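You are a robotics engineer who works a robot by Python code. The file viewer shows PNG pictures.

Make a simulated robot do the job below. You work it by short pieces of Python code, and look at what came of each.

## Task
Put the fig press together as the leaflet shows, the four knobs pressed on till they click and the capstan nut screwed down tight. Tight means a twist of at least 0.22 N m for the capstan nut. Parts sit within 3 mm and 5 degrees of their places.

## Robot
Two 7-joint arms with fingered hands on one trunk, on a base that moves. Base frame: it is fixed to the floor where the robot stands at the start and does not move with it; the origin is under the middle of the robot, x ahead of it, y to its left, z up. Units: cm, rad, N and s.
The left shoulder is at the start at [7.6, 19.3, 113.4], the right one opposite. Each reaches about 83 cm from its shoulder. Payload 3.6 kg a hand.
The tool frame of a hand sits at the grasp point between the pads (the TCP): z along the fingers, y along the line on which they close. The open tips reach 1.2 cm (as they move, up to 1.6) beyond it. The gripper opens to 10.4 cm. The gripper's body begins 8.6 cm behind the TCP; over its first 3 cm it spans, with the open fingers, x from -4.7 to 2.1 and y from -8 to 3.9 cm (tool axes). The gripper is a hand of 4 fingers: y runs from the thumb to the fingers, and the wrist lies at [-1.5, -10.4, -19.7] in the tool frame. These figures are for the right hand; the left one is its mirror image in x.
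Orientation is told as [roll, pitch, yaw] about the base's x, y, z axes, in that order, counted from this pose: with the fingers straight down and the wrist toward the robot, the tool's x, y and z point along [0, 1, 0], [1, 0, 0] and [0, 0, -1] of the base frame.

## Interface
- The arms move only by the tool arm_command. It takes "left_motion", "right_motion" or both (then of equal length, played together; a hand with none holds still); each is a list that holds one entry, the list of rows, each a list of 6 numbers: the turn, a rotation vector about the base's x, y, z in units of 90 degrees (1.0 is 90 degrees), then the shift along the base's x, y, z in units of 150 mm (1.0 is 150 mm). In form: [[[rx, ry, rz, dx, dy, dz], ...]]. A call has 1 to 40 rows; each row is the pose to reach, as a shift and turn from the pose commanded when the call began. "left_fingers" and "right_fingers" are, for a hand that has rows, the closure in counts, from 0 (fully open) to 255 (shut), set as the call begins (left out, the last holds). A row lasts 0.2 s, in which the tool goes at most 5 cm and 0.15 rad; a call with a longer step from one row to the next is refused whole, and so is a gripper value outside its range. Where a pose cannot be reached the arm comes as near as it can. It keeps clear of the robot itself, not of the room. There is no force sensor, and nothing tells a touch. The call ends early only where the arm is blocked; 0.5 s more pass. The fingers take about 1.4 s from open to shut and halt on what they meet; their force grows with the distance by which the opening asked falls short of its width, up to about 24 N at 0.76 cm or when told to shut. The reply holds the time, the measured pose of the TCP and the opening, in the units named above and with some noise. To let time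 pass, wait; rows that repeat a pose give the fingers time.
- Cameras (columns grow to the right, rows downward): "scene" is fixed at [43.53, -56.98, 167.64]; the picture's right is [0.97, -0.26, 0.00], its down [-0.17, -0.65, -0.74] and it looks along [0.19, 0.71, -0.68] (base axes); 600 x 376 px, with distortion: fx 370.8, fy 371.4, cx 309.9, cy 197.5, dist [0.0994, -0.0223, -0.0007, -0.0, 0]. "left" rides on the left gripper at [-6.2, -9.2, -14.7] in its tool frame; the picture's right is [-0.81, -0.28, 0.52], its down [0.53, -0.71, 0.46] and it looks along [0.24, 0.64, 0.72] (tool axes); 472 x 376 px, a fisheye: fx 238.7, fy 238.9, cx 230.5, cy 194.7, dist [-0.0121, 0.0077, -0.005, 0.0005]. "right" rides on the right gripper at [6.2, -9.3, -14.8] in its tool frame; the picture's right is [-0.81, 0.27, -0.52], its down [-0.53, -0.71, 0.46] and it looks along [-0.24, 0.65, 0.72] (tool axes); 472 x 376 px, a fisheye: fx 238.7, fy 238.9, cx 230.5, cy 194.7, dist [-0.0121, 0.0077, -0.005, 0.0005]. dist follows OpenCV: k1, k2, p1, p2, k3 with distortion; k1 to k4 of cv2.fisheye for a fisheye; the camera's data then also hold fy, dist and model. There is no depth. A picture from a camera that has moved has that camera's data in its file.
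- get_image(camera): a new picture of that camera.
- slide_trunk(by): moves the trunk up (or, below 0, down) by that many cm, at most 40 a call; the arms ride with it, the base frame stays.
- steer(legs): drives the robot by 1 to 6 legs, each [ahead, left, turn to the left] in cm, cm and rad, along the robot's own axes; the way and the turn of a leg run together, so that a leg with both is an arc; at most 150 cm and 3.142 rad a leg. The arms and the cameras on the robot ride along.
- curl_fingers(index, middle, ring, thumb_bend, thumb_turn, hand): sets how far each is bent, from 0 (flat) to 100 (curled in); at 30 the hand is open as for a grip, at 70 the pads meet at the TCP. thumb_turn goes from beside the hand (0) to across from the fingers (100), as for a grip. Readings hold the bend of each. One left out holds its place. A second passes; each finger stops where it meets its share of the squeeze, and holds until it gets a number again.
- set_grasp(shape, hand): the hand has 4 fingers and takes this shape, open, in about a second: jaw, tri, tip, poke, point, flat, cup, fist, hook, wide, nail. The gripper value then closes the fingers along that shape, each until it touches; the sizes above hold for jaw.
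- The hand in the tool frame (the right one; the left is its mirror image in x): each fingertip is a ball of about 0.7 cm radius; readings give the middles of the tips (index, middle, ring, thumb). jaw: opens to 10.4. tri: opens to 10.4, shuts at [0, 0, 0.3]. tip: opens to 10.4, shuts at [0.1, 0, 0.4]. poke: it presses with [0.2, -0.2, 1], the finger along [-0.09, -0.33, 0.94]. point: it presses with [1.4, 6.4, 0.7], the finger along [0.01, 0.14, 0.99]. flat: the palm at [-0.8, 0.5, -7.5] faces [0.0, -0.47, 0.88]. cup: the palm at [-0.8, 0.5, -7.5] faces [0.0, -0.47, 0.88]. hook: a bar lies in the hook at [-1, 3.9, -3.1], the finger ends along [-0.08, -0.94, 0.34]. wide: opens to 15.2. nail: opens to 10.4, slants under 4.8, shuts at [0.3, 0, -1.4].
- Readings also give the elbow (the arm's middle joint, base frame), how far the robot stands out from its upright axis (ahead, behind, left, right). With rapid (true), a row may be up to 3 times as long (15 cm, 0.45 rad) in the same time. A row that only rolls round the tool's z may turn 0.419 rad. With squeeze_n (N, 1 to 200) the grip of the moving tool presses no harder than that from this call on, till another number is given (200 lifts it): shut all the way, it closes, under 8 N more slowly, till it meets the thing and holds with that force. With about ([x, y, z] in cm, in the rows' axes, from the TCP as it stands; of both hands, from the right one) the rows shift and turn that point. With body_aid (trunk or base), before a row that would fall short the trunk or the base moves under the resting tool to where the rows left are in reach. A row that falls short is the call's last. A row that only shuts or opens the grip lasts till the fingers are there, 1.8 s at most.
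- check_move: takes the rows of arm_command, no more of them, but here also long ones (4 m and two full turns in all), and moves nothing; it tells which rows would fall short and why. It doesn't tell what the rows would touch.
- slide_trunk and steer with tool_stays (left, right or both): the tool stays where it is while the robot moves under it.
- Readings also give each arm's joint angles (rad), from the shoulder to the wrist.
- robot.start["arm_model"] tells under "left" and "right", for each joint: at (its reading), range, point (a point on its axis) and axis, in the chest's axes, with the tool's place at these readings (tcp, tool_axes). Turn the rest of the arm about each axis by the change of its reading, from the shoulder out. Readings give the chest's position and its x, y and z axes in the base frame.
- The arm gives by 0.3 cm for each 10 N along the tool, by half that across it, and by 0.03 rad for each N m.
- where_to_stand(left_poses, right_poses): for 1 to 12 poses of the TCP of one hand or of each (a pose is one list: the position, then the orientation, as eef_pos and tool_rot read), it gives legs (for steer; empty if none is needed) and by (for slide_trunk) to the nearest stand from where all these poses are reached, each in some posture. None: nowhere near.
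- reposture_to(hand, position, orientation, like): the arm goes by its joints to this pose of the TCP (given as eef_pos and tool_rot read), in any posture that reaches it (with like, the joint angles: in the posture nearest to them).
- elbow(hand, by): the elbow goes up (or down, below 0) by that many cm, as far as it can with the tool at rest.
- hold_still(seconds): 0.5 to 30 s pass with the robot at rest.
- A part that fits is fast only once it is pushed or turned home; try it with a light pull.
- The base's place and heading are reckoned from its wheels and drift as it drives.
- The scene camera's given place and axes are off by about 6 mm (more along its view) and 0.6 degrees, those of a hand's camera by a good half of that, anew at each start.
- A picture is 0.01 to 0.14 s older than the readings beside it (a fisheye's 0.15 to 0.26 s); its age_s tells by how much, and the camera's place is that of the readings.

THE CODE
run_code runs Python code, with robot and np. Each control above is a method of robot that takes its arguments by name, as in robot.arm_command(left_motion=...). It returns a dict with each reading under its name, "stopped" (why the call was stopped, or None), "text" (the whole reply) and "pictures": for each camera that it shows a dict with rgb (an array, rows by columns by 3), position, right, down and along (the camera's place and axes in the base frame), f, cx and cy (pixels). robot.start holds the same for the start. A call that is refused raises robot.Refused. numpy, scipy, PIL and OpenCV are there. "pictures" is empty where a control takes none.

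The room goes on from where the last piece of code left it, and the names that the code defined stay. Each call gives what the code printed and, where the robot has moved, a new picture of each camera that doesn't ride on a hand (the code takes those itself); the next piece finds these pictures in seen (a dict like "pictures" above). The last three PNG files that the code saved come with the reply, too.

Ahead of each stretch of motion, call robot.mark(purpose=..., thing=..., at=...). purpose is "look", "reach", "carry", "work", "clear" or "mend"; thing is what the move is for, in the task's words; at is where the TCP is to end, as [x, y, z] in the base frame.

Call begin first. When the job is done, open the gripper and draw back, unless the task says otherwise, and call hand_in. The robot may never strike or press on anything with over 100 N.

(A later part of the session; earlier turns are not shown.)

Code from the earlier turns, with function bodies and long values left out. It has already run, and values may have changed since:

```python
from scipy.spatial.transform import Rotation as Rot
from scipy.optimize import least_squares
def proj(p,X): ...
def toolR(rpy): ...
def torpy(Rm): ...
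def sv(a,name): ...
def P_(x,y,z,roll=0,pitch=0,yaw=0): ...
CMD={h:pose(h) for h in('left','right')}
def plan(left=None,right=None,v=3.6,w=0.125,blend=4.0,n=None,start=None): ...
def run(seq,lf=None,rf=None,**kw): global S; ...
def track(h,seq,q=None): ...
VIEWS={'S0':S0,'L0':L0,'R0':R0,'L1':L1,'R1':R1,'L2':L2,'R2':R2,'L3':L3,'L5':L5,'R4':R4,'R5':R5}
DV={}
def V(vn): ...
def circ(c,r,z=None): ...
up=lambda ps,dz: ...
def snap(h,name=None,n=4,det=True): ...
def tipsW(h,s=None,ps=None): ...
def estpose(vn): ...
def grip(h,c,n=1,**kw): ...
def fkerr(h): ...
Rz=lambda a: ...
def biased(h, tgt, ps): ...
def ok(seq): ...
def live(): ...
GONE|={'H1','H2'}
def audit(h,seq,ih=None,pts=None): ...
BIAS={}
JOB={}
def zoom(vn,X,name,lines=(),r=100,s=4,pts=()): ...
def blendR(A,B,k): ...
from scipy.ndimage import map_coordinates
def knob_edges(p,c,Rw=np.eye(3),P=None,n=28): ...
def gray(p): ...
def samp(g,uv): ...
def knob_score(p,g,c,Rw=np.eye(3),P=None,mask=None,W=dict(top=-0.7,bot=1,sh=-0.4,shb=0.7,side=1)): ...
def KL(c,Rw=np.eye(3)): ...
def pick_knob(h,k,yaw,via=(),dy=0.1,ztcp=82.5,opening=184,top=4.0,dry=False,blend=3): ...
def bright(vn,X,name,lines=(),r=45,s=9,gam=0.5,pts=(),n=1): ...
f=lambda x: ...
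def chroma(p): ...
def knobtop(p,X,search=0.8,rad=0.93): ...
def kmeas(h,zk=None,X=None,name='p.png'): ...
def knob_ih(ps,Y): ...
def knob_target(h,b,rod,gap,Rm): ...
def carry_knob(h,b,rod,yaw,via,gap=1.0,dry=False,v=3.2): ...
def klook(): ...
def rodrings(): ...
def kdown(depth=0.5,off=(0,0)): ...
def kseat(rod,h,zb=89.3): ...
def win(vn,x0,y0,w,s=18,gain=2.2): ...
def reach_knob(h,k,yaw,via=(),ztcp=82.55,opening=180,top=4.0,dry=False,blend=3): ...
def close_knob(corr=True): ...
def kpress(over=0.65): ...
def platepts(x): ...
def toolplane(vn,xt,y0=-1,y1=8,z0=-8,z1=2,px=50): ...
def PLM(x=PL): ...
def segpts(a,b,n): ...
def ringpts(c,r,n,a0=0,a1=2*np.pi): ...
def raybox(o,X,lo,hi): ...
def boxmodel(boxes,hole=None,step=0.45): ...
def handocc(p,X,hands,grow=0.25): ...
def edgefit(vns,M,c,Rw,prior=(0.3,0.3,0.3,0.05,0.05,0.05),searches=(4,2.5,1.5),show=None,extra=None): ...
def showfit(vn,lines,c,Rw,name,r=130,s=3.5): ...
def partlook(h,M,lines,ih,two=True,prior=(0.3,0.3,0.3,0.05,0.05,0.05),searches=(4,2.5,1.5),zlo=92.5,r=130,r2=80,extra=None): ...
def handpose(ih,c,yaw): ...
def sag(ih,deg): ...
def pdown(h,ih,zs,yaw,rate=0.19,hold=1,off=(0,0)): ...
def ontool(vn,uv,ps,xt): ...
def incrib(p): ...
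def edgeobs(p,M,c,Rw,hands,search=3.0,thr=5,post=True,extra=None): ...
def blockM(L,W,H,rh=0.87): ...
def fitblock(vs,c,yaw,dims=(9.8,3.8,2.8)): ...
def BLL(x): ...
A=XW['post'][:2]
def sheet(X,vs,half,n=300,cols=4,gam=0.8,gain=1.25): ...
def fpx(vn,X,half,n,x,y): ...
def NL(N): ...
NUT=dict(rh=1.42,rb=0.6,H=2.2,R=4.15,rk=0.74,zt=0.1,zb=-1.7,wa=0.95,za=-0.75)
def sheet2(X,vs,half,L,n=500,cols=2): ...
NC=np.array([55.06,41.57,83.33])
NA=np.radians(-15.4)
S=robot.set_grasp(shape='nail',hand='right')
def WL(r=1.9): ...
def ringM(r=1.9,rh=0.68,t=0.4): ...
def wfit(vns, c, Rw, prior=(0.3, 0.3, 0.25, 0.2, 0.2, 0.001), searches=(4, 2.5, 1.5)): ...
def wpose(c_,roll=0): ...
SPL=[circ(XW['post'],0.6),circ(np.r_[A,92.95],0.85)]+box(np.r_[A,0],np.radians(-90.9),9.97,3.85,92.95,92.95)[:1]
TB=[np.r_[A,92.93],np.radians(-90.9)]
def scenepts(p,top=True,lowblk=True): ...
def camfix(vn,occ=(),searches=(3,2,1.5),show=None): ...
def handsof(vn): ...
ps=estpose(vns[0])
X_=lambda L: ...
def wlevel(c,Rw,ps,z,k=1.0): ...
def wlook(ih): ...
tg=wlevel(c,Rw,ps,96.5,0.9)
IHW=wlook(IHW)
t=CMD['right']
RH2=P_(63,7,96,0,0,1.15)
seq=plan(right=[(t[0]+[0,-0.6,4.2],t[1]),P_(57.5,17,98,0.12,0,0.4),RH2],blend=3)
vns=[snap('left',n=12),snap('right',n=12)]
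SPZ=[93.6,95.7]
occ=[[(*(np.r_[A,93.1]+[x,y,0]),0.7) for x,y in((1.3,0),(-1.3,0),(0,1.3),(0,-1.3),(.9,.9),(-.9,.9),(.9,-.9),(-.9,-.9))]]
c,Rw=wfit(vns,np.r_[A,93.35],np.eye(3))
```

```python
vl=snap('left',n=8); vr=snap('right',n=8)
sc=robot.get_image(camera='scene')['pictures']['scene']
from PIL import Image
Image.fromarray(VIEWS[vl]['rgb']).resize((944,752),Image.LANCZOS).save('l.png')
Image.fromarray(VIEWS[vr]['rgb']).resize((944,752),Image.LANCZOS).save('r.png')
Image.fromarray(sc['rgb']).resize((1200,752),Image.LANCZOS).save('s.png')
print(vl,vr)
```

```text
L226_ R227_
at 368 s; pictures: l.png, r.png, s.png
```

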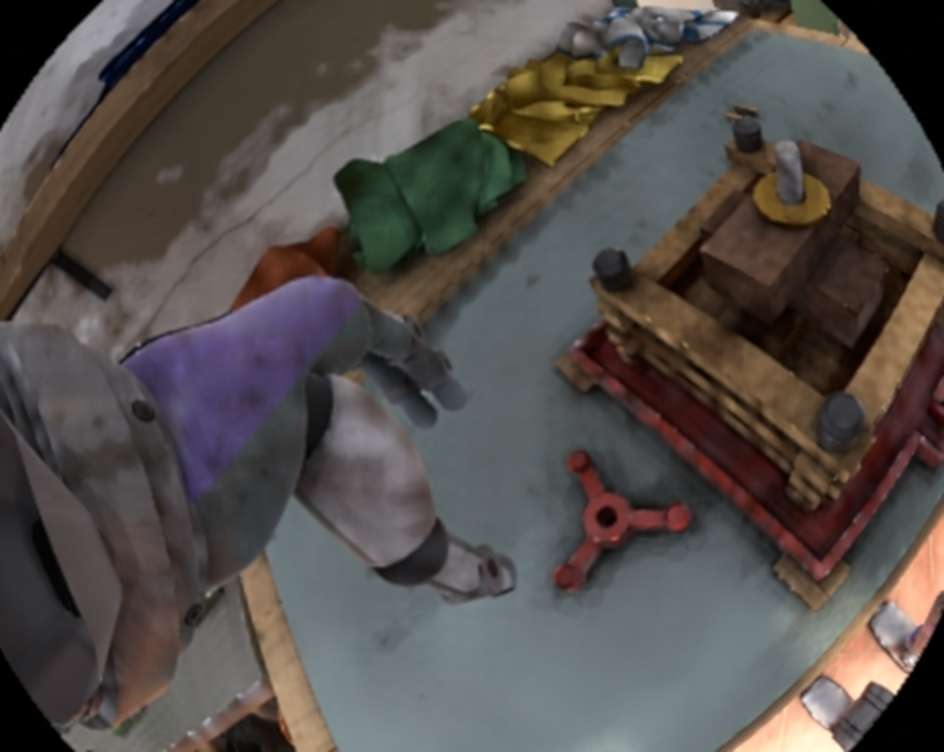

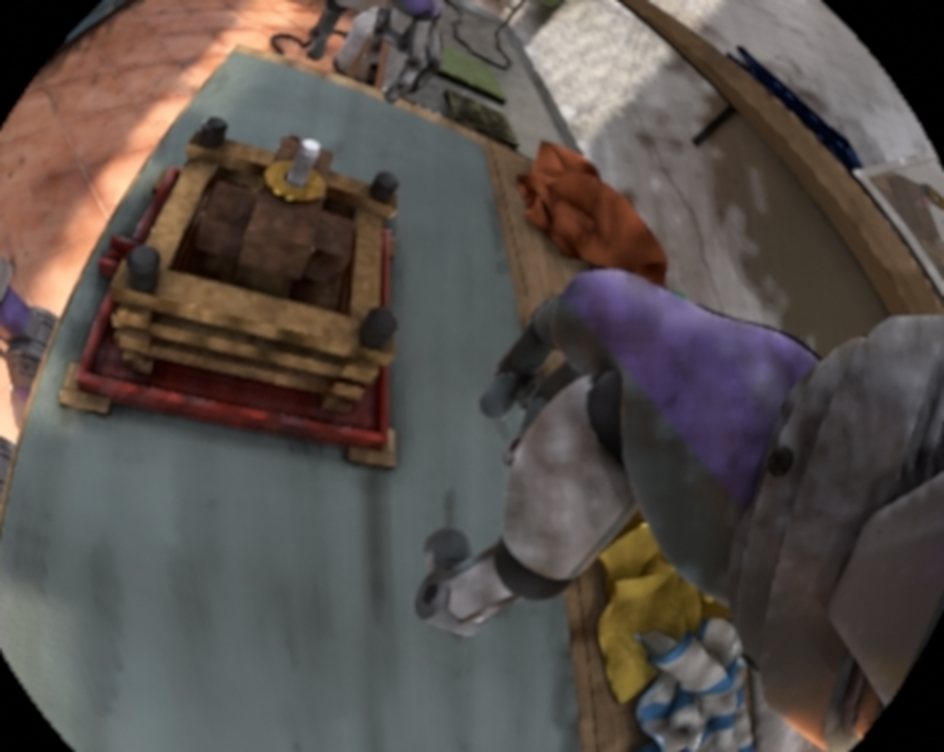

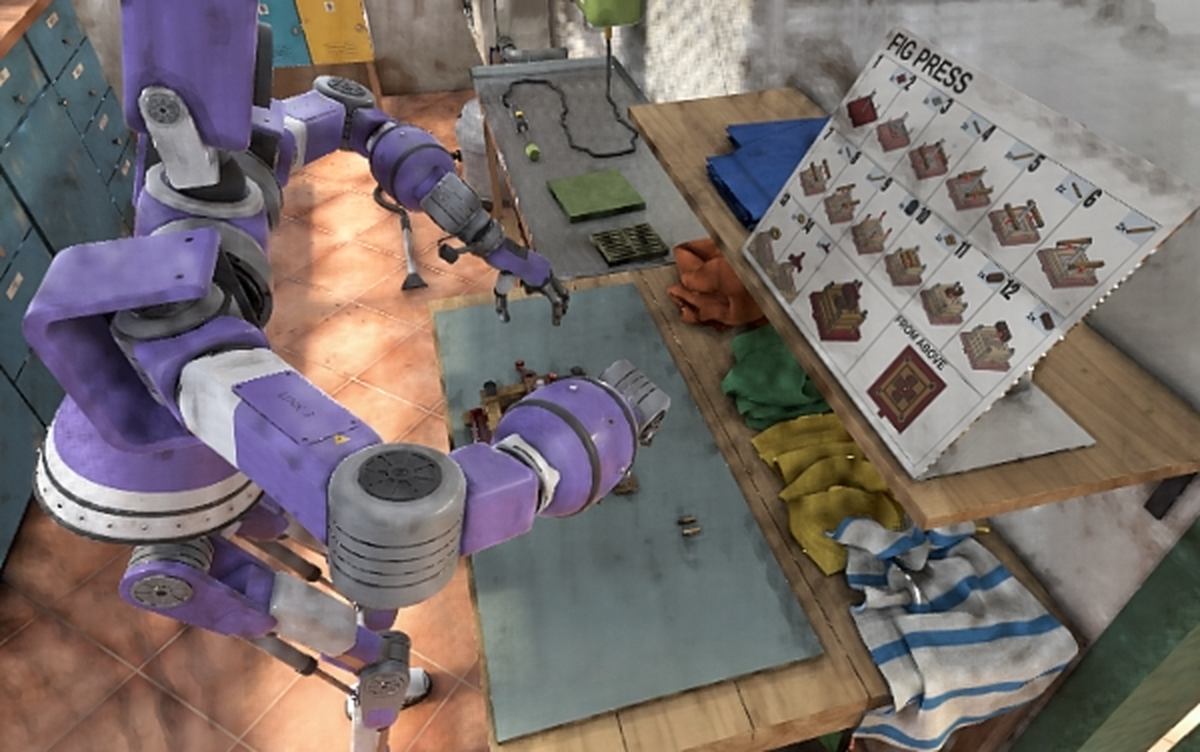

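```python
DV.setdefault(vl,np.zeros(6))
print(TB,SPZ,A,BIAS)
camfix(vl)
LN=NL(NUT)
cvt=zoom(vl,np.array(NC),'p.png',[np.array(NC)+l@Rz(NA).T for l in LN],r=50,s=10)
cvt=zoom(vl,np.array(NC),'o.png',[],r=50,s=10)
# yaw range over the spindle
ihN=(np.array([0,-1.47,-0.33]),toolR([0,0,0]).T)
for z in (98.5,96.0):
  for yaw in range(-150,100,15):
    ps=handpose(ihN,(*A,z),np.radians(yaw))
    seq=plan(left=[P_(56,35,102,0,0,-0.3),ps])
    tr=track('left',seq['left'])
    q,e,pts=tr[-1]
    print(z,yaw,np.round(q,2),np.round(e,2))
print([ (j['range']) for j in robot.start['arm_model']['left']['joints']] if 'joints' in robot.start['arm_model']['left'] else robot.start['arm_model']['left'])
```

```text
[array([54.75, 25.04, 92.93]), np.float64(-1.5865042900628457)] [93.6, 95.7] [54.75 25.04] {'right': array([ 0.14,  0.15, -0.11]), 'left': array([0.03, 0.01, 0.01])}
L226_ camfix n 173 med 0.31 [-0.11 -0.13  0.1  -0.08 -0.08  0.03]
98.5 -150 [ 1.71  0.37 -1.45  1.59  2.   -1.51 -1.42] 0.01
98.5 -135 [ 1.7   0.45 -1.44  1.68  1.95 -1.36 -1.19] 0.01
98.5 -120 [ 1.7   0.52 -1.45  1.78  1.87 -1.2  -0.94] 0.02
98.5 -105 [ 1.7   0.58 -1.47  1.88  1.74 -1.06 -0.63] 0.0
98.5 -90 [ 1.71  0.63 -1.49  1.99  1.54 -0.97 -0.27] 0.0
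98.5 -75 [ 1.7   0.66 -1.5   2.08  1.29 -0.95  0.13] 0.0
98.5 -60 [ 1.68  0.65 -1.49  2.16  1.05 -1.04  0.53] 0.0
98.5 -45 [ 1.66  0.62 -1.48  2.22  0.86 -1.2   0.87] 0.0
98.5 -30 [ 1.64  0.57 -1.48  2.25  0.74 -1.4   1.16] 0.02
98.5 -15 [ 1.63  0.49 -1.49  2.25  0.67 -1.61  1.42] 0.02
98.5 0 [ 1.62  0.41 -1.49  2.22  0.66 -1.81  1.66] 0.0
98.5 15 [ 1.62  0.33 -1.49  2.17  0.69 -1.99  1.9 ] 0.02
98.5 30 [ 1.81  0.25 -1.65  2.09  0.93 -1.99  2.28] 0.0
98.5 45 [ 1.91  0.18 -1.74  2.    1.14 -1.99  2.57] 0.01
98.5 60 [ 1.96  0.12 -1.78  1.9   1.32 -1.99  2.81] 0.01
98.5 75 [ 1.98  0.08 -1.79  1.78  1.48 -1.99  2.98] 0.48
98.5 90 [ 2.54 -0.27 -2.38  1.69  2.2  -1.34  2.98] 0.01
96.0 -150 [ 1.68  0.37 -1.48  1.57  1.97 -1.48 -1.46] 0.01
96.0 -135 [ 1.67  0.45 -1.48  1.66  1.93 -1.32 -1.23] 0.01
96.0 -120 [ 1.67  0.52 -1.49  1.76  1.85 -1.16 -0.97] 0.02
96.0 -105 [ 1.67  0.58 -1.51  1.86  1.71 -1.02 -0.66] 0.0
96.0 -90 [ 1.68  0.63 -1.54  1.97  1.51 -0.91 -0.29] 0.0
96.0 -75 [ 1.67  0.65 -1.55  2.06  1.24 -0.91  0.13] 0.0
96.0 -60 [ 1.64  0.65 -1.53  2.14  0.99 -1.    0.53] 0.0
96.0 -45 [ 1.61  0.62 -1.52  2.2   0.79 -1.16  0.87] 0.0
96.0 -30 [ 1.59  0.57 -1.52  2.23  0.67 -1.36  1.16] 0.02
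96.0 -15 [ 1.58  0.5  -1.53  2.23  0.6  -1.57  1.42] 0.0
96.0 0 [ 1.57  0.41 -1.52  2.2   0.59 -1.78  1.66] 0.0
96.0 15 [ 1.55  0.33 -1.51  2.15  0.6  -1.97  1.87] 0.0
96.0 30 [ 1.73  0.25 -1.66  2.07  0.83 -1.99  2.26] 0.0
96.0 45 [ 1.83  0.18 -1.75  1.98  1.05 -1.99  2.56] 0.02
96.0 60 [ 1.89  0.12 -1.79  1.88  1.25 -1.99  2.81] 0.01
96.0 75 [ 1.9   0.08 -1.8   1.76  1.41 -1.99  2.98] 0.46
96.0 90 [ 1.9   0.05 -1.8   1.56  1.55 -1.99  2.98] 3.79
{'at': [0.33702, 1.46102, 1.17565, 1.86244, 1.59558, -1.90834, 0.20124], 'range': [[-1.15192, 2.96706], [-0.40143, 2.56563], [-2.56563, 2.56563], [0.03491, 2.51327], [-2.86234, 2.86234], [-2.00713, 2.00713], [-3.00197, 3.00197]], 'point': [[2.0, 12.46, 0.0], [2.0, 19.26, 0.0], [2.34, 28.56, -0.97], [3.3, 50.57, -0.33], [3.89, 51.69, 9.25], [4.81, 47.99, 28.46], [9.89, 47.99, 26.36]], 'axis': [[0.0, -1.0, 0.0], [0.9438, 0.0, 0.3307], [-0.0362, -0.994, 0.1034], [0.9975, -0.0422, -0.0558], [-0.0469, 0.1889, -0.9809], [-0.0766, -0.9797, -0.1851], [-0.9242, 0.0001, 0.3819]], 'slides': [False, False, False, False, False, False, False], 'tcp': [23.83, 46.49, 16.78], 'tool_axes': [[0.0003, 1.0, 0.0004], [0.8612, -0.0004, 0.5083], [0.5083, 0.0002, -0.8612]], 'P': array([[ 2.  , 12.46,  0.  ],
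       [ 2.  , 19.26,  0.  ],
       [ 2.34, 28.56, -0.97],
       [ 3.3 , 50.57, -0.33],
       [ 3.89, 51.69,  9.25],
       [ 4.81, 47.99, 28.46],
       [ 9.89, 47.99, 26.36]]), 'A': array([[ 0.  , -1.  ,  0.  ],
       [ 0.94,  0.  ,  0.33],
       [-0.04, -0.99,  0.1 ],
       [ 1.  , -0.04, -0.06],
       [-0.05,  0.19, -0.98],
       [-0.08, -0.98, -0.19],
       [-0.92,  0.  ,  0.38]]), 'K': [array([[ 0., -0., -1.],
       [ 0.,  0., -0.],
       [ 1.,  0.,  0.]]), array([[ 0.  , -0.33,  0.  ],
       [ 0.33,  0.  , -0.94],
       [-0.  ,  0.94,  0.  ]]), array([[ 0.  , -0.1 , -0.99],
       [ 0.1 ,  0.  ,  0.04],
       [ 0.99, -0.04,  0.  ]]), array([[ 0.  ,  0.06, -0.04],
       [-0.06,  0.  , -1.  ],
       [ 0.04,  1.  ,  0.  ]]), array([[ 0.  ,  0.98,  0.19],
       [-0.98,  0.  ,  0.05],
       [-0.19, -0.05,  0.  ]]), array([[ 0.  ,  0.19, -0.98],
       [-0.19,  0.  ,  0.08],
       [ 0.98, -0.08,  0.  ]]), array([[ 0.  , -0.38,  0.  ],
       [ 0.38,  0.  ,  0.92],
       [-0.  , -0.92,  0.  ]])], 'K2': [array([[-1.,  0.,  0.],
       [ 0.,  0.,  0.],
       [ 0.,  0., -1.]]), array([[-0.11,  0.  ,  0.31],
       [ 0.  , -1.  ,  0.  ],
       [ 0.31,  0.  , -0.89]]), array([[-1.  ,  0.04, -0.  ],
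       [ 0.04, -0.01, -0.1 ],
       [-0.  , -0.1 , -0.99]]), array([[-0.  , -0.04, -0.06],
       [-0.04, -1.  ,  0.  ],
       [-0.06,  0.  , -1.  ]]), array([[-1.  , -0.01,  0.05],
       [-0.01, -0.96, -0.19],
       [ 0.05, -0.19, -0.04]]), array([[-0.99,  0.08,  0.01],
       [ 0.08, -0.04,  0.18],
       [ 0.01,  0.18, -0.97]]), array([[-0.15, -0.  , -0.35],
       [-0.  , -1.  ,  0.  ],
       [-0.35,  0.  , -0.85]])], 'T': array([23.83, 46.49, 16.78]), 'TA': array([[ 0.  ,  0.86,  0.51],
       [ 1.  , -0.  ,  0.  ],
       [ 0.  ,  0.51, -0.86]]), 'lo': array([-1.15, -0.4 , -2.57,  0.03, -2.86, -2.01, -3.  ]), 'hi': array([2.97, 2.57, 2.57, 2.51, 2.86, 2.01, 3.  ])}
at 368 s; pictures: p.png, o.png
```

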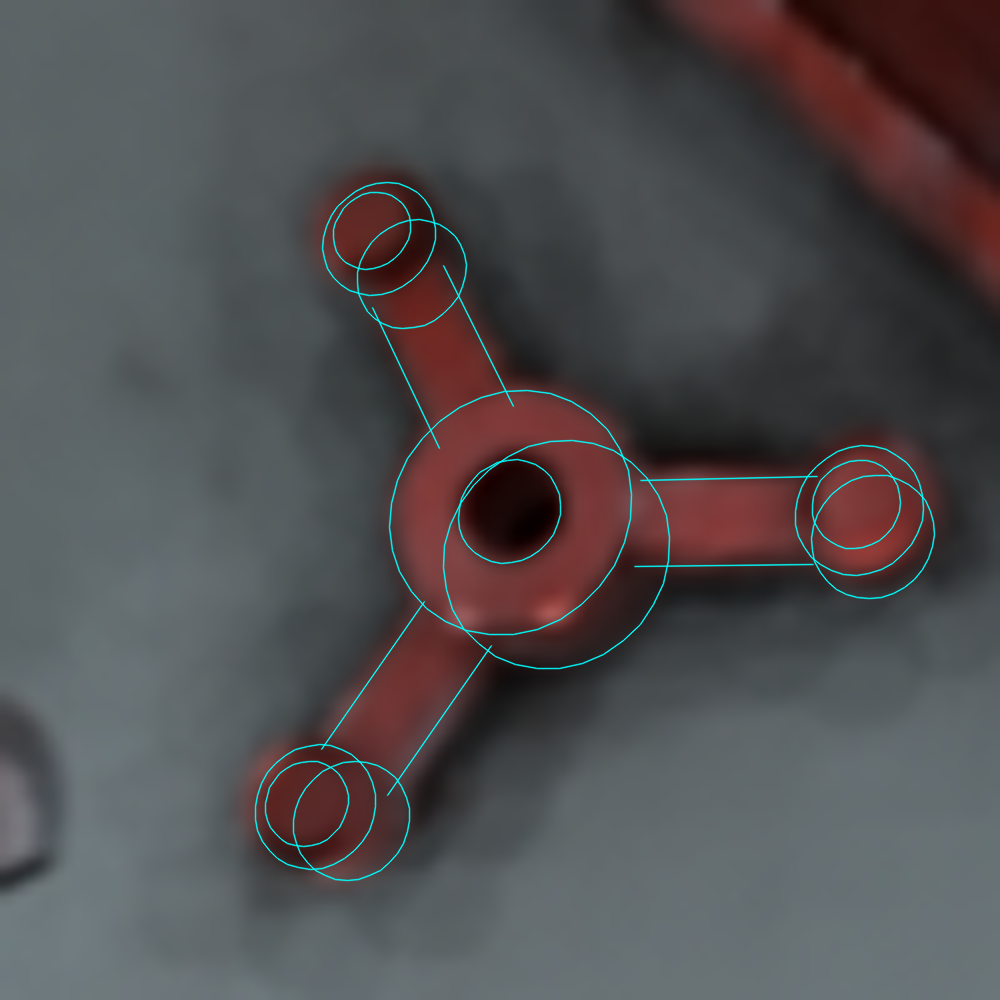

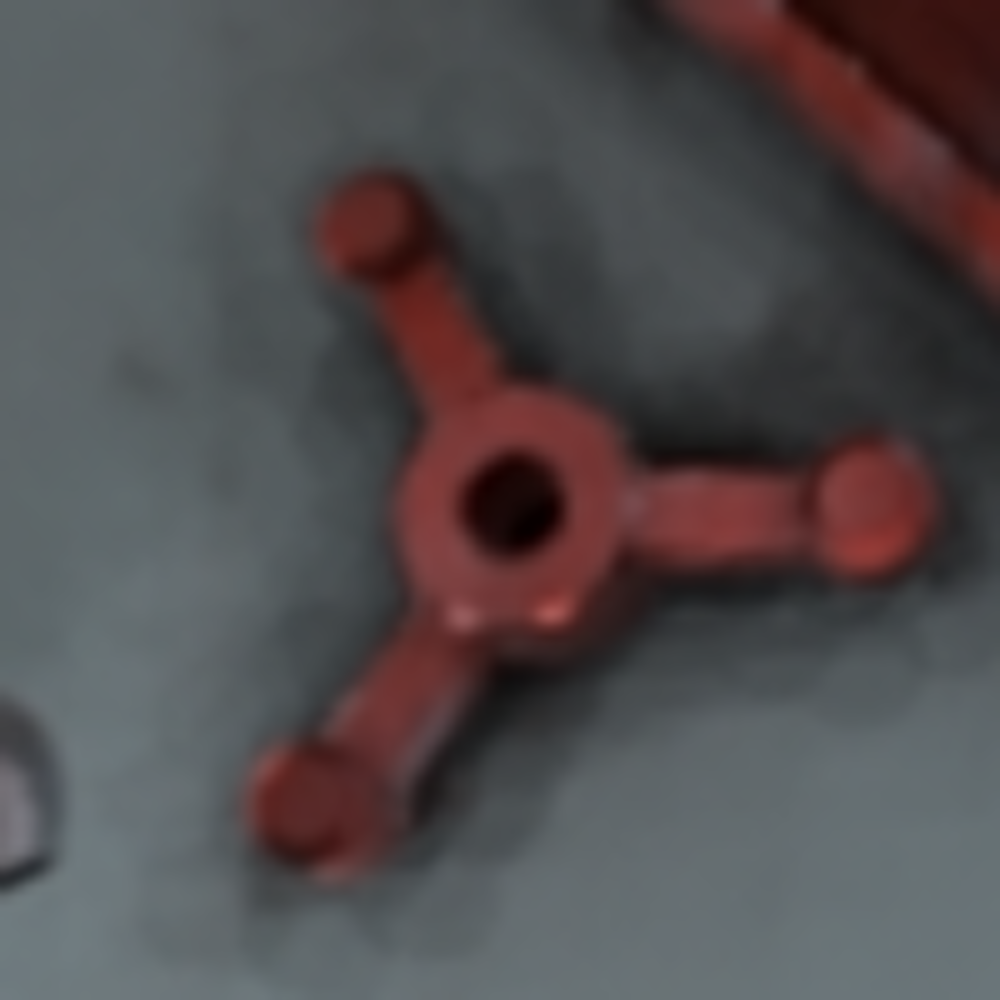

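```python
def nutsdf(Q,N=NUT):
    r=np.hypot(Q[...,0],Q[...,1]); z=Q[...,2]
    def cylsd(r,z,R,z0,z1):
        a=r-R; b=np.maximum(z0-z,z-z1); return np.minimum(np.maximum(a,b),0)+np.hypot(np.maximum(a,0),np.maximum(b,0))
    d=np.maximum(cylsd(r,z,N['rh'],-N['H'],0),N['rb']-r)
    for k in range(3):
        q=Q@Rz(k*2*np.pi/3)
        d=np.minimum(d,cylsd(np.hypot(q[...,0]-N['R'],q[...,1]),z,N['rk']-0.2,N['zb']+0.2,N['zt']-0.2)-0.2)
        d=np.minimum(d,cylsd(np.hypot(q[...,1],z-N['za']),q[...,0],N['wa']/2,1.0,N['R']))
    return d
def nutcont(oc,N=NUT):
    # outline points of the nut as seen from oc (nut frame); kind 0 = outer outline, 1 = bore edge
    P=[];T=[]
    def add(pt): P.append(pt[0]);T.append(pt[1])
    def cyl(c,r,z0,z1,n):
        d=oc[:2]-c[:2]; a=np.arctan2(d[1],d[0]); b=np.arccos(min(1,r/np.linalg.norm(d)))
        for s in(-1,1): e=c[:2]+r*np.array([np.cos(a+s*b),np.sin(a+s*b)]); add(segpts(np.r_[e,z0],np.r_[e,z1],n))
        return a,b
    a,b=cyl(np.zeros(3),N['rh'],-N['H'],0,6)
    add(ringpts([0,0,-0.03],N['rh']-0.03,16,a+b,a+2*np.pi-b)); add(ringpts([0,0,-N['H']+0.03],N['rh']-0.03,14,a-b,a+b))
    for k in range(3):
        R_=Rz(k*2*np.pi/3); e=R_@[N['R'],0,0]
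        a,b=cyl(e,N['rk'],N['zb']+0.2,N['zt']-0.2,3)
        add(ringpts(e+[0,0,N['zt']-0.08],N['rk']-0.06,9,a+b,a+2*np.pi-b)); add(ringpts(e+[0,0,N['zb']+0.08],N['rk']-0.06,9,a-b,a+b))
        o=R_.T@oc; aa=np.arctan2(o[2]-N['za'],o[1])
        for s in(-1,1):
            yz=N['wa']/2*np.array([np.cos(aa+s*np.pi/2),np.sin(aa+s*np.pi/2)])+[0,N['za']]
            add(segpts(R_@np.r_[1.5,yz],R_@np.r_[N['R']-0.65,yz],6))
    n0=sum(len(p) for p in P); add(ringpts([0,0,0],N['rb'],20))
    P=np.vstack(P);T=np.vstack(T); kind=(np.arange(len(P))>=n0).astype(int)
    d=oc-P; d/=np.linalg.norm(d,axis=1)[:,None]; t=np.r_[np.arange(0.3,9,0.15)]
    front=nutsdf(P[:,None]+t[None,:,None]*d[:,None],N).min(1)>-0.04
    back=nutsdf(P[:,None]-t[None,:,None]*d[:,None],N).min(1)>-0.04
    m=front&(back|(kind==1))
    return P[m],T[m],kind[m]
def nutobs(p,c,Rw,hands,search,N=NUT,thr=0.035):
    P,T,K=nutcont(Rw.T@(p['position']-c),N); X=c+P@Rw.T; vis=~handocc(p,X,hands)
    uv=proj(p,X); tg=proj(p,X+0.1*T@Rw.T)-uv; ln=np.linalg.norm(tg,axis=1); tg/=ln[:,None]+1e-9; n=np.c_[-tg[:,1],tg[:,0]]
    vis&=(uv[:,0]>5)&(uv[:,0]<p['rgb'].shape[1]-6)&(uv[:,1]>5)&(uv[:,1]<370)&(ln>0.1)
    f=p['f32']; red=(f[...,0]-f[...,1]*1.0)/(f.sum(2)+40); lum=np.sqrt(np.clip(f[...,0],0,255))/30
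    s=np.arange(-search-0.5,search+0.51,0.25); out=[]
    for i in np.where(vis)[0]:
        im=lum if K[i] else red; pr=0
        for k in(-1,0,1):
            q=uv[i]+s[:,None]*n[i]+k*tg[i]; pr=pr+map_coordinates(im,[q[:,1],q[:,0]],order=1)/3
        g=np.abs(pr[4:]-pr[:-4]); ss=s[2:-2]; j=(g*np.exp(-0.5*(ss/(search*0.9))**2)).argmax()
        if 0<j<len(ss)-1 and g[j]>thr:
            w=np.clip(g[max(0,j-3):j+4]-0.6*g[j],0,None); out.append((P[i],uv[i]+n[i]*(w@ss[max(0,j-3):j+4])/w.sum(),n[i],min(1,g[j]/0.07)))
    return out
def nutfit(vns,c,Rw,prior=(0.3,0.3,0.3,0.05,0.05,0.1),searches=(4,2.5,1.5),N=NUT,hands=True):
    Ps={v:V(v) for v in vns}; H={v:(handsof(v) if hands else []) for v in vns}; x=np.zeros(6); c0,R0=np.array(c,float),Rw.copy()
    pose_=lambda x:(c0+x[:3],Rot.from_rotvec(x[3:]).as_matrix()@R0)
    for s_ in searches:
        c,Rw=pose_(x); OB={v:nutobs(Ps[v],c,Rw,H[v],s_,N) for v in vns}
        A_={v:[np.array([o[k] for o in OB[v]]) for k in range(4)] for v in vns if len(OB[v])>3}
        def f(x):
            c,Rw=pose_(x); return np.concatenate([x/prior]+[((proj(Ps[v],c+a[0]@Rw.T)-a[1])*a[2]).sum(1)*a[3]/0.6 for v,a in A_.items()])
        o=least_squares(f,x,loss='cauchy',f_scale=1.0,x_scale=[.1,.1,.1,.01,.01,.01]); x=o.x
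    c,Rw=pose_(x); print('nutfit n',{v:len(OB[v]) for v in vns},'med',np.median(np.abs(o.fun[6:])).round(2),'c',c,'off',c[:2]-A,'rpy',Rot.from_matrix(Rw).as_euler('xyz',degrees=True))
    JOB['eobs']=OB; return c,Rw
c,Rw=nutfit([vl],NC,Rz(NA),prior=(0.3,0.3,0.02,0.003,0.003,0.1))
showfit(vl,LN,c,Rw,'p.png',r=50,s=9)
print(estpose(vl)[0],CMD['left'][0])
sv(np.clip(((VIEWS[vr]['f32'][...,0]-VIEWS[vr]['f32'][...,1])/(VIEWS[vr]['f32'].sum(2)+40)*600+50),0,255).astype(np.uint8),'o.png')
```

```text
nutfit n {'L226_': 126} med 0.42 c [55.14 41.5  83.33] off [ 0.39 16.46] rpy [  0.02  -0.01 -15.07]
[56.86 44.4  93.51] [56.8 44.5 93.5]
at 368 s; pictures: p.png, o.png
```

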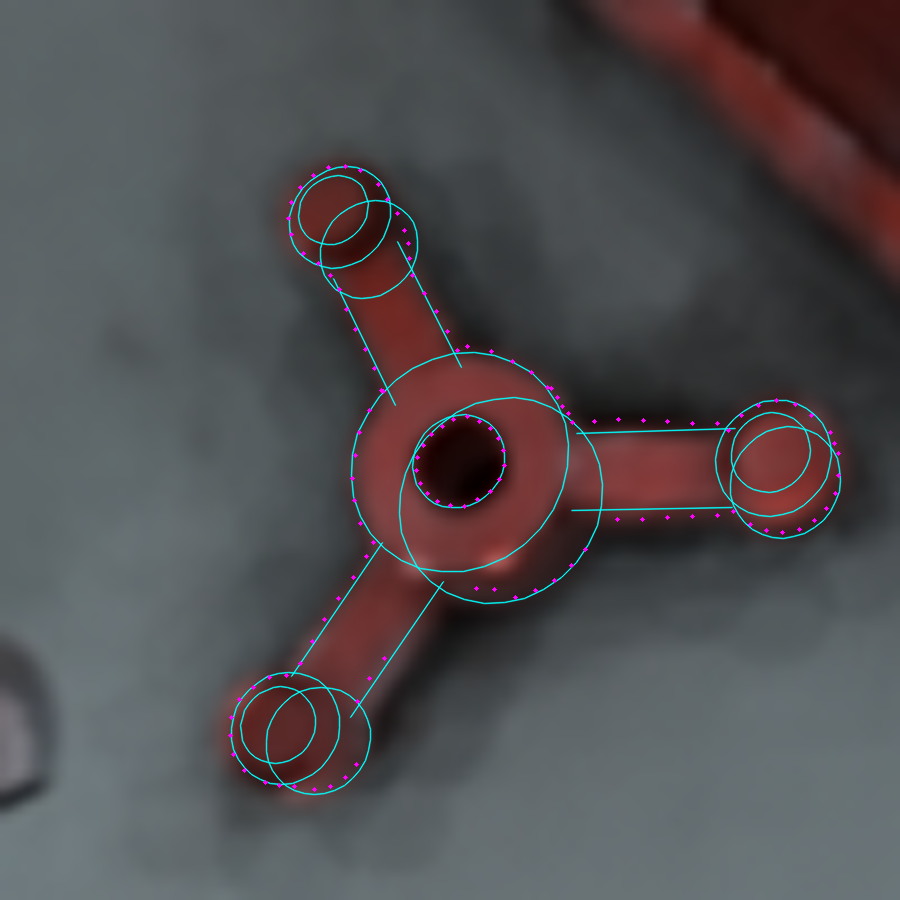

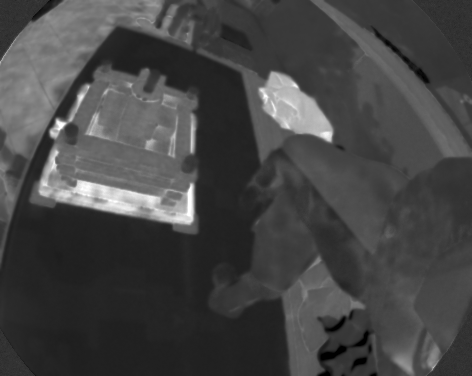

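```python
NUT['wa']=1.12
NC=c.copy(); NA=np.radians(-15.1); GONE.add('nut')
ih0=(np.array([0.0,-1.55,-0.38]),toolR([0,0,0]).T)
G=handpose(ih0,NC+[-0.03,0.05,0],NA); print(G[0])
seq=plan(left=[up(G,3.5),G],v=2.6,blend=2.0); seq['left']+= [G]
audit('left',seq); print(len(seq['left']),[p[0] for p in seq['left']], ok(seq))
robot.mark(purpose='reach',thing='capstan nut',at=[float(x) for x in G[0]])
run(seq,squeeze_n=200)
vn=snap('left',n=6); DV[vn]=np.zeros(6)
c,Rw=nutfit([vn],NC,Rz(NA),prior=(0.3,0.3,0.05,0.005,0.005,0.1))
ps=estpose(vn); print('in tool',ps[1].T@(c-ps[0]),S['left_fingertips'])
tw=tipsW('left',ps=ps)
showfit(vn,LN+[(circ(t,0.7)-c)@Rw for t in tw[[0,1,3]]],c,Rw,'p.png',r=90,s=5)
```

```text
[56.6  41.15 82.95]
left hand [9.1, 7.9, 6.7, 6.0, 5.9, 5.9, 5.9]
7 [array([56.77, 43.95, 92.35]), array([56.71, 43.02, 90.38]), array([56.65, 41.92, 88.08]), array([56.61, 41.2 , 85.64]), array([56.6 , 41.15, 83.85]), array([56.6 , 41.15, 82.95]), array([56.6 , 41.15, 82.95])] True
left pos [56.69 41.15 83.05] rpy [ -0.1   0.  -15.2] err [0.09 0.   0.1 ] [-0.11  0.03 -0.08] w 6.74 elbow [ 35.62  70.49 112.26] q [ 1.28  1.01 -1.59  2.15  0.31 -0.99  1.24]
nutfit n {'L228_': 61} med 0.36 c [54.99 41.65 83.37] off [ 0.24 16.6 ] rpy [  0.08  -0.1  -15.68]
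in tool [-0.03 -1.7  -0.47] [[-0.79, 4.21, 0.39], [0.95, 4.18, 0.4], [2.46, -0.7, -5.55], [-0.02, -4.35, 0.24]]
at 370 s; pictures: scene, p.png
```

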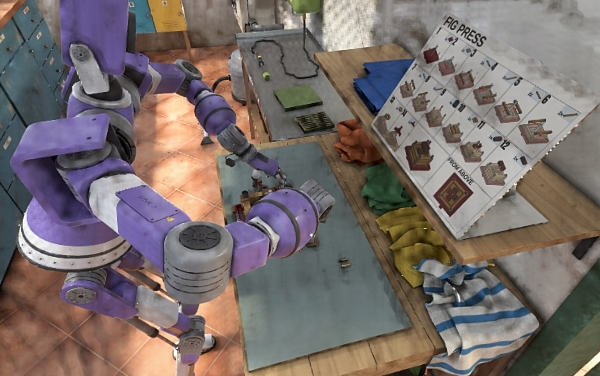

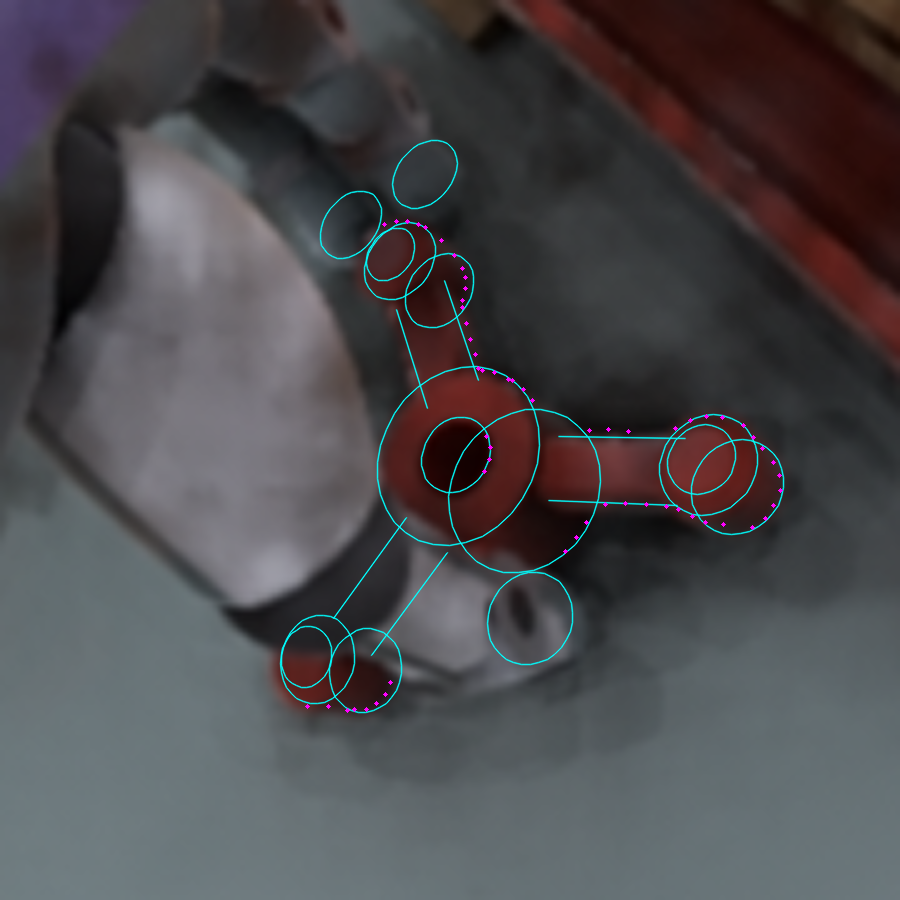

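```python
robot.mark(purpose='reach',thing='capstan nut',at=[float(x) for x in G[0]])
grip('left',122,n=1,squeeze_n=200)
print(S['left_fingertips'],S['left_bend'])
vn=snap('left',n=6); DV[vn]=np.zeros(6)
c,Rw=nutfit([vn],c,Rw,prior=(0.3,0.3,0.1,0.03,0.03,0.1))
ps=estpose(vn); ihN=(ps[1].T@(c-ps[0]),ps[1].T@Rw); print('in tool',ihN[0])
tw=tipsW('left',ps=ps)
showfit(vn,LN+[(circ(t,0.7)-c)@Rw for t in tw[[0,1,3]]],c,Rw,'p.png',r=90,s=5)
bright(vn,c,'o.png',[],r=90,s=5)
```

```text
left pos [56.69 41.14 83.03] rpy [ -0.1   0.  -15.2] err [ 0.09 -0.01  0.08] [-0.11  0.03 -0.08] w 5.4 elbow [ 35.62  70.49 112.26] q [ 1.27  1.01 -1.59  2.15  0.31 -0.99  1.24]
[[-0.92, 3.63, 0.48], [0.93, 3.56, 0.28], [2.52, -0.66, -6.13], [0.07, -3.29, 0.28]] [47.0, 49.0, 99.0, 50.0, 100.0]
nutfit n {'L229_': 55} med 0.41 c [55.2  41.64 83.4 ] off [ 0.45 16.59] rpy [  1.21   0.52 -16.38]
in tool [ 0.02 -1.5  -0.52]
at 371 s; pictures: scene, p.png, o.png
```

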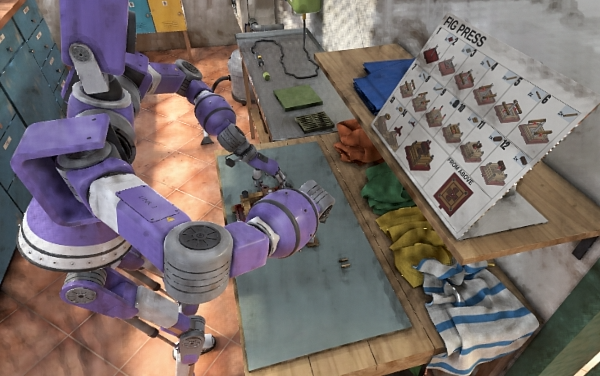

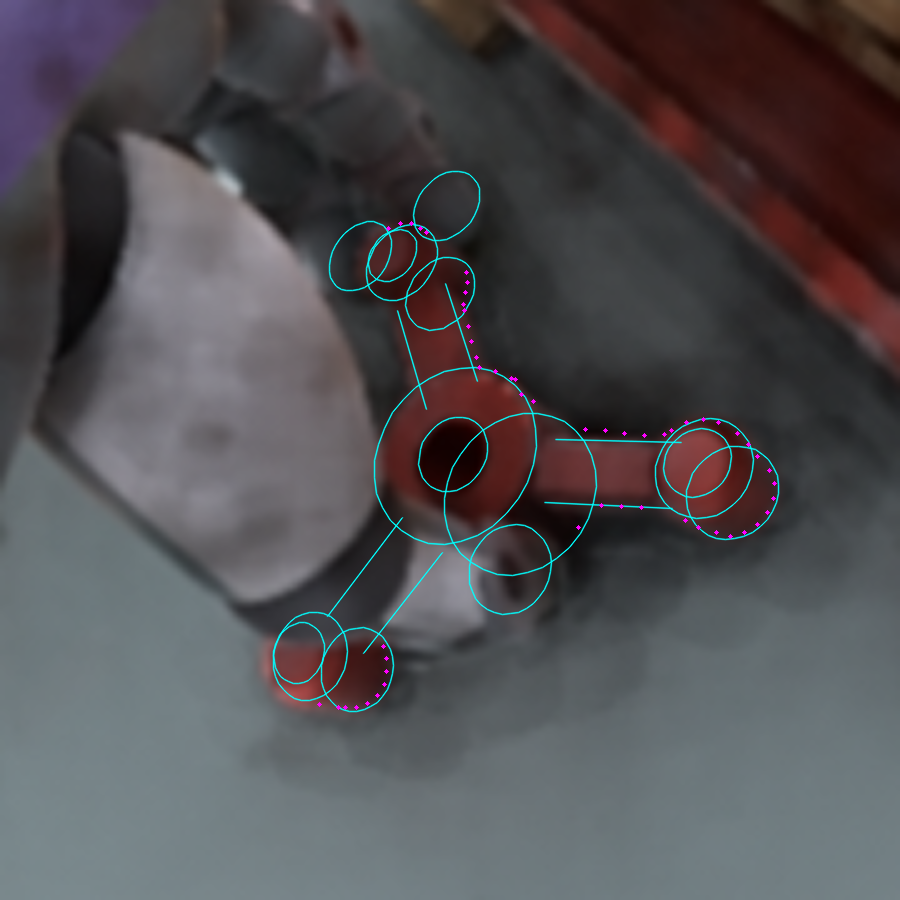

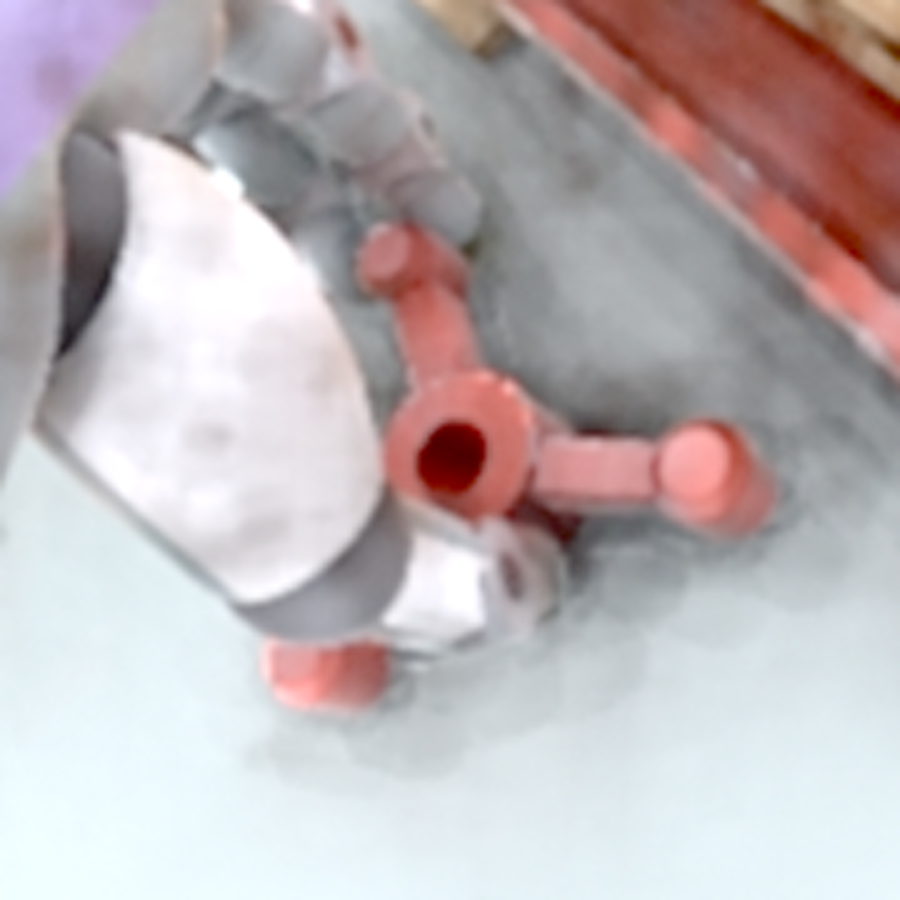

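```python
grip('left',135,n=1,squeeze_n=200)
print(S['left_fingertips'],S['left_bend'])
vn=snap('left',n=6); DV[vn]=np.zeros(6)
c,Rw=nutfit([vn],c,Rw,prior=(0.3,0.3,0.1,0.03,0.03,0.1))
ps=estpose(vn); ihN=(ps[1].T@(c-ps[0]),ps[1].T@Rw); print('in tool',ihN[0])
tw=tipsW('left',ps=ps)
showfit(vn,LN+[(circ(t,0.7)-c)@Rw for t in tw[[0,1,3]]],c,Rw,'p.png',r=90,s=5)
bright(vn,c,'o.png',[],r=90,s=5)
```

```text
left pos [56.69 41.15 83.04] rpy [ -0.1   0.  -15.2] err [0.09 0.   0.09] [-0.11  0.03 -0.08] w 4.81 elbow [ 35.62  70.49 112.26] q [ 1.27  1.01 -1.59  2.15  0.31 -0.99  1.24]
[[-0.99, 3.58, 0.43], [1.04, 3.0, 0.35], [2.54, -0.33, -6.51], [-0.02, -3.16, 0.36]] [48.0, 53.0, 100.0, 54.0, 100.0]
nutfit n {'L230_': 50} med 0.33 c [55.28 41.64 83.48] off [ 0.54 16.59] rpy [  0.28  -0.02 -18.14]
in tool [ 0.03 -1.42 -0.59]
at 372 s; pictures: scene, p.png, o.png
```

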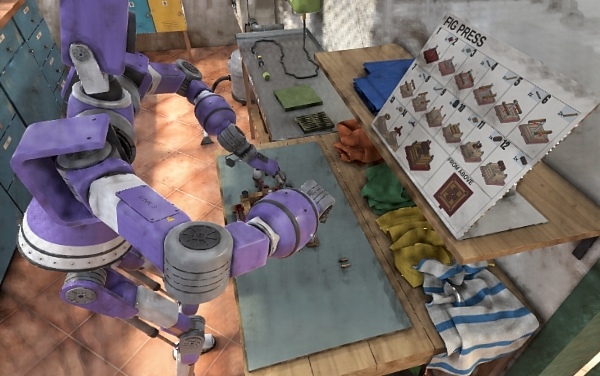

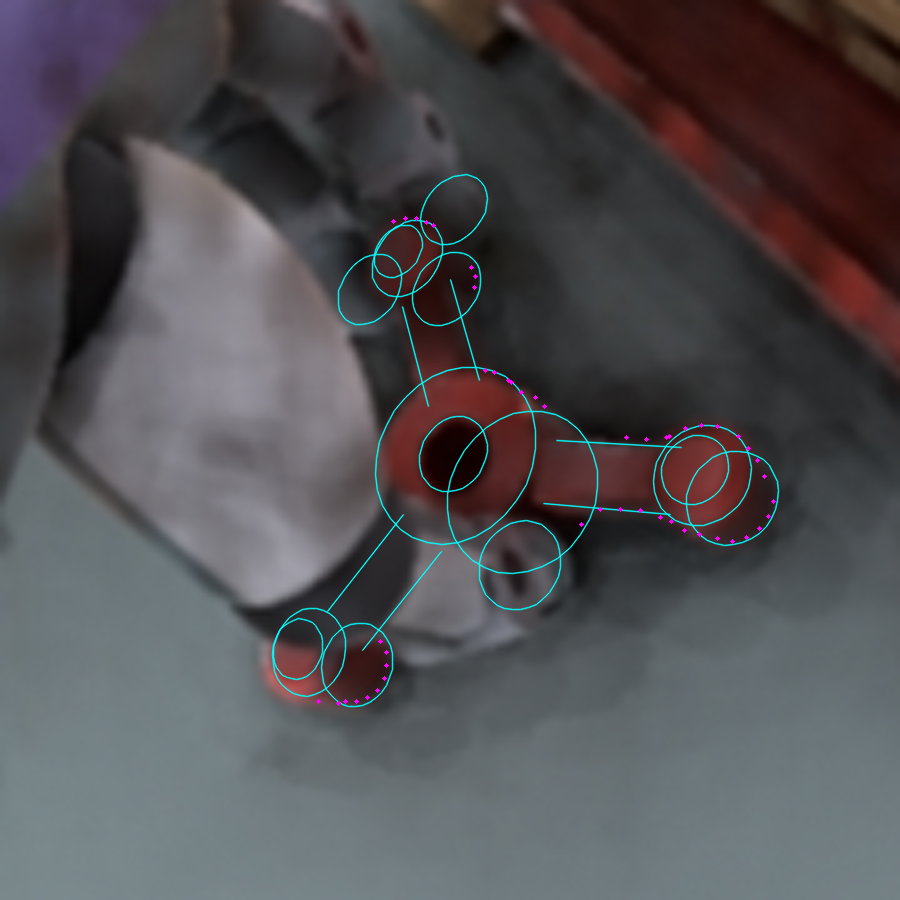

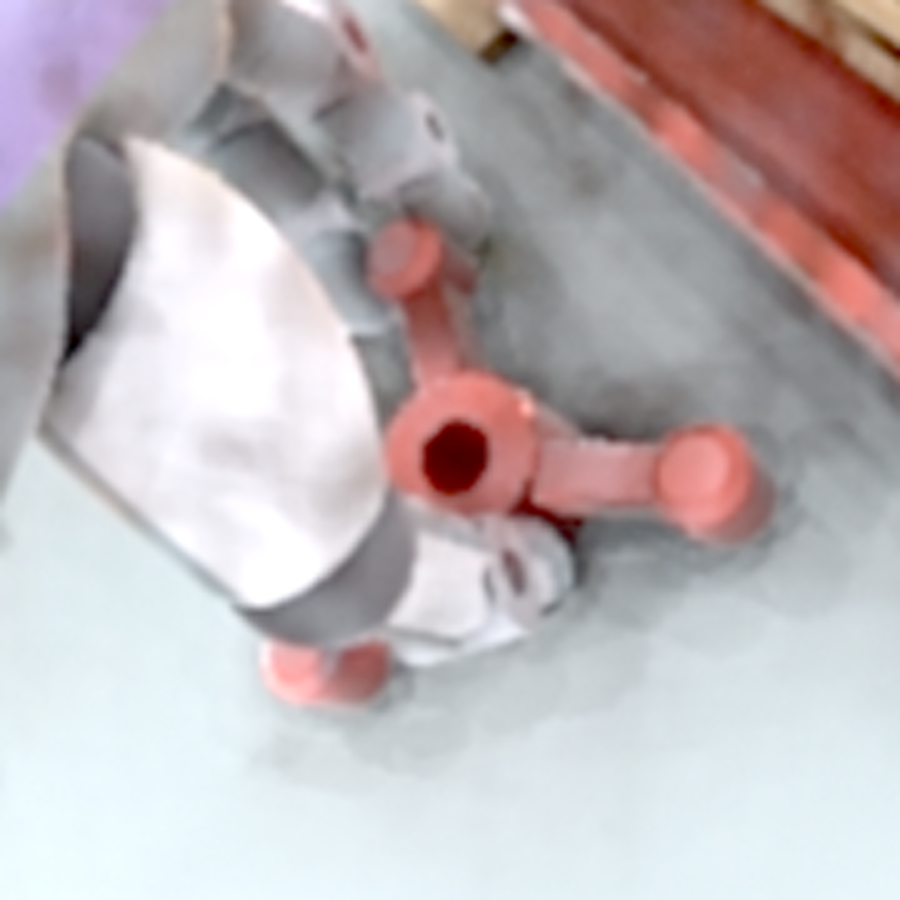

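```python
robot.mark(purpose='carry',thing='capstan nut',at=[float(G[0][0]),float(G[0][1]),88.0])
seq={'left':[up(G,z) for z in (0.5,1.4,2.8,4.2,5.0,5.0)]}; assert ok(seq); run(seq)
print(S['left_fingertips'],S['left_bend'])
vn=snap('left',n=6); DV[vn]=np.zeros(6); ps=estpose(vn)
c,Rw=nutfit([vn],ps[0]+ps[1]@ihN[0],ps[1]@ihN[1],prior=(0.3,0.3,0.2,0.05,0.05,0.1))
ihN=(ps[1].T@(c-ps[0]),ps[1].T@Rw); print('in tool',ihN[0])
tw=tipsW('left',ps=ps)
showfit(vn,LN+[(circ(t,0.7)-c)@Rw for t in tw[[0,1,3]]],c,Rw,'p.png',r=90,s=5)
bright(vn,c,'o.png',[],r=90,s=5)
```

```text
left pos [56.64 41.11 87.95] rpy [ -0.1  -0.1 -15.2] err [ 0.04 -0.04 -0.  ] [-0.09 -0.1  -0.08] w 4.65 elbow [ 35.86  71.37 114.63] q [ 1.39  1.06 -1.57  2.26  0.44 -1.07  1.2 ]
[[-0.88, 3.08, 0.34], [0.86, 3.22, 0.46], [2.56, -0.65, -5.61], [0.0, -3.18, 0.29]] [51.0, 51.0, 95.0, 53.0, 100.0]
nutfit n {'L231_': 18} med 0.29 c [55.21 41.62 88.59] off [ 0.46 16.57] rpy [ -8.92   7.1  -11.91]
in tool [ 0.16 -1.67 -0.56]
at 373 s; pictures: scene, p.png, o.png
```

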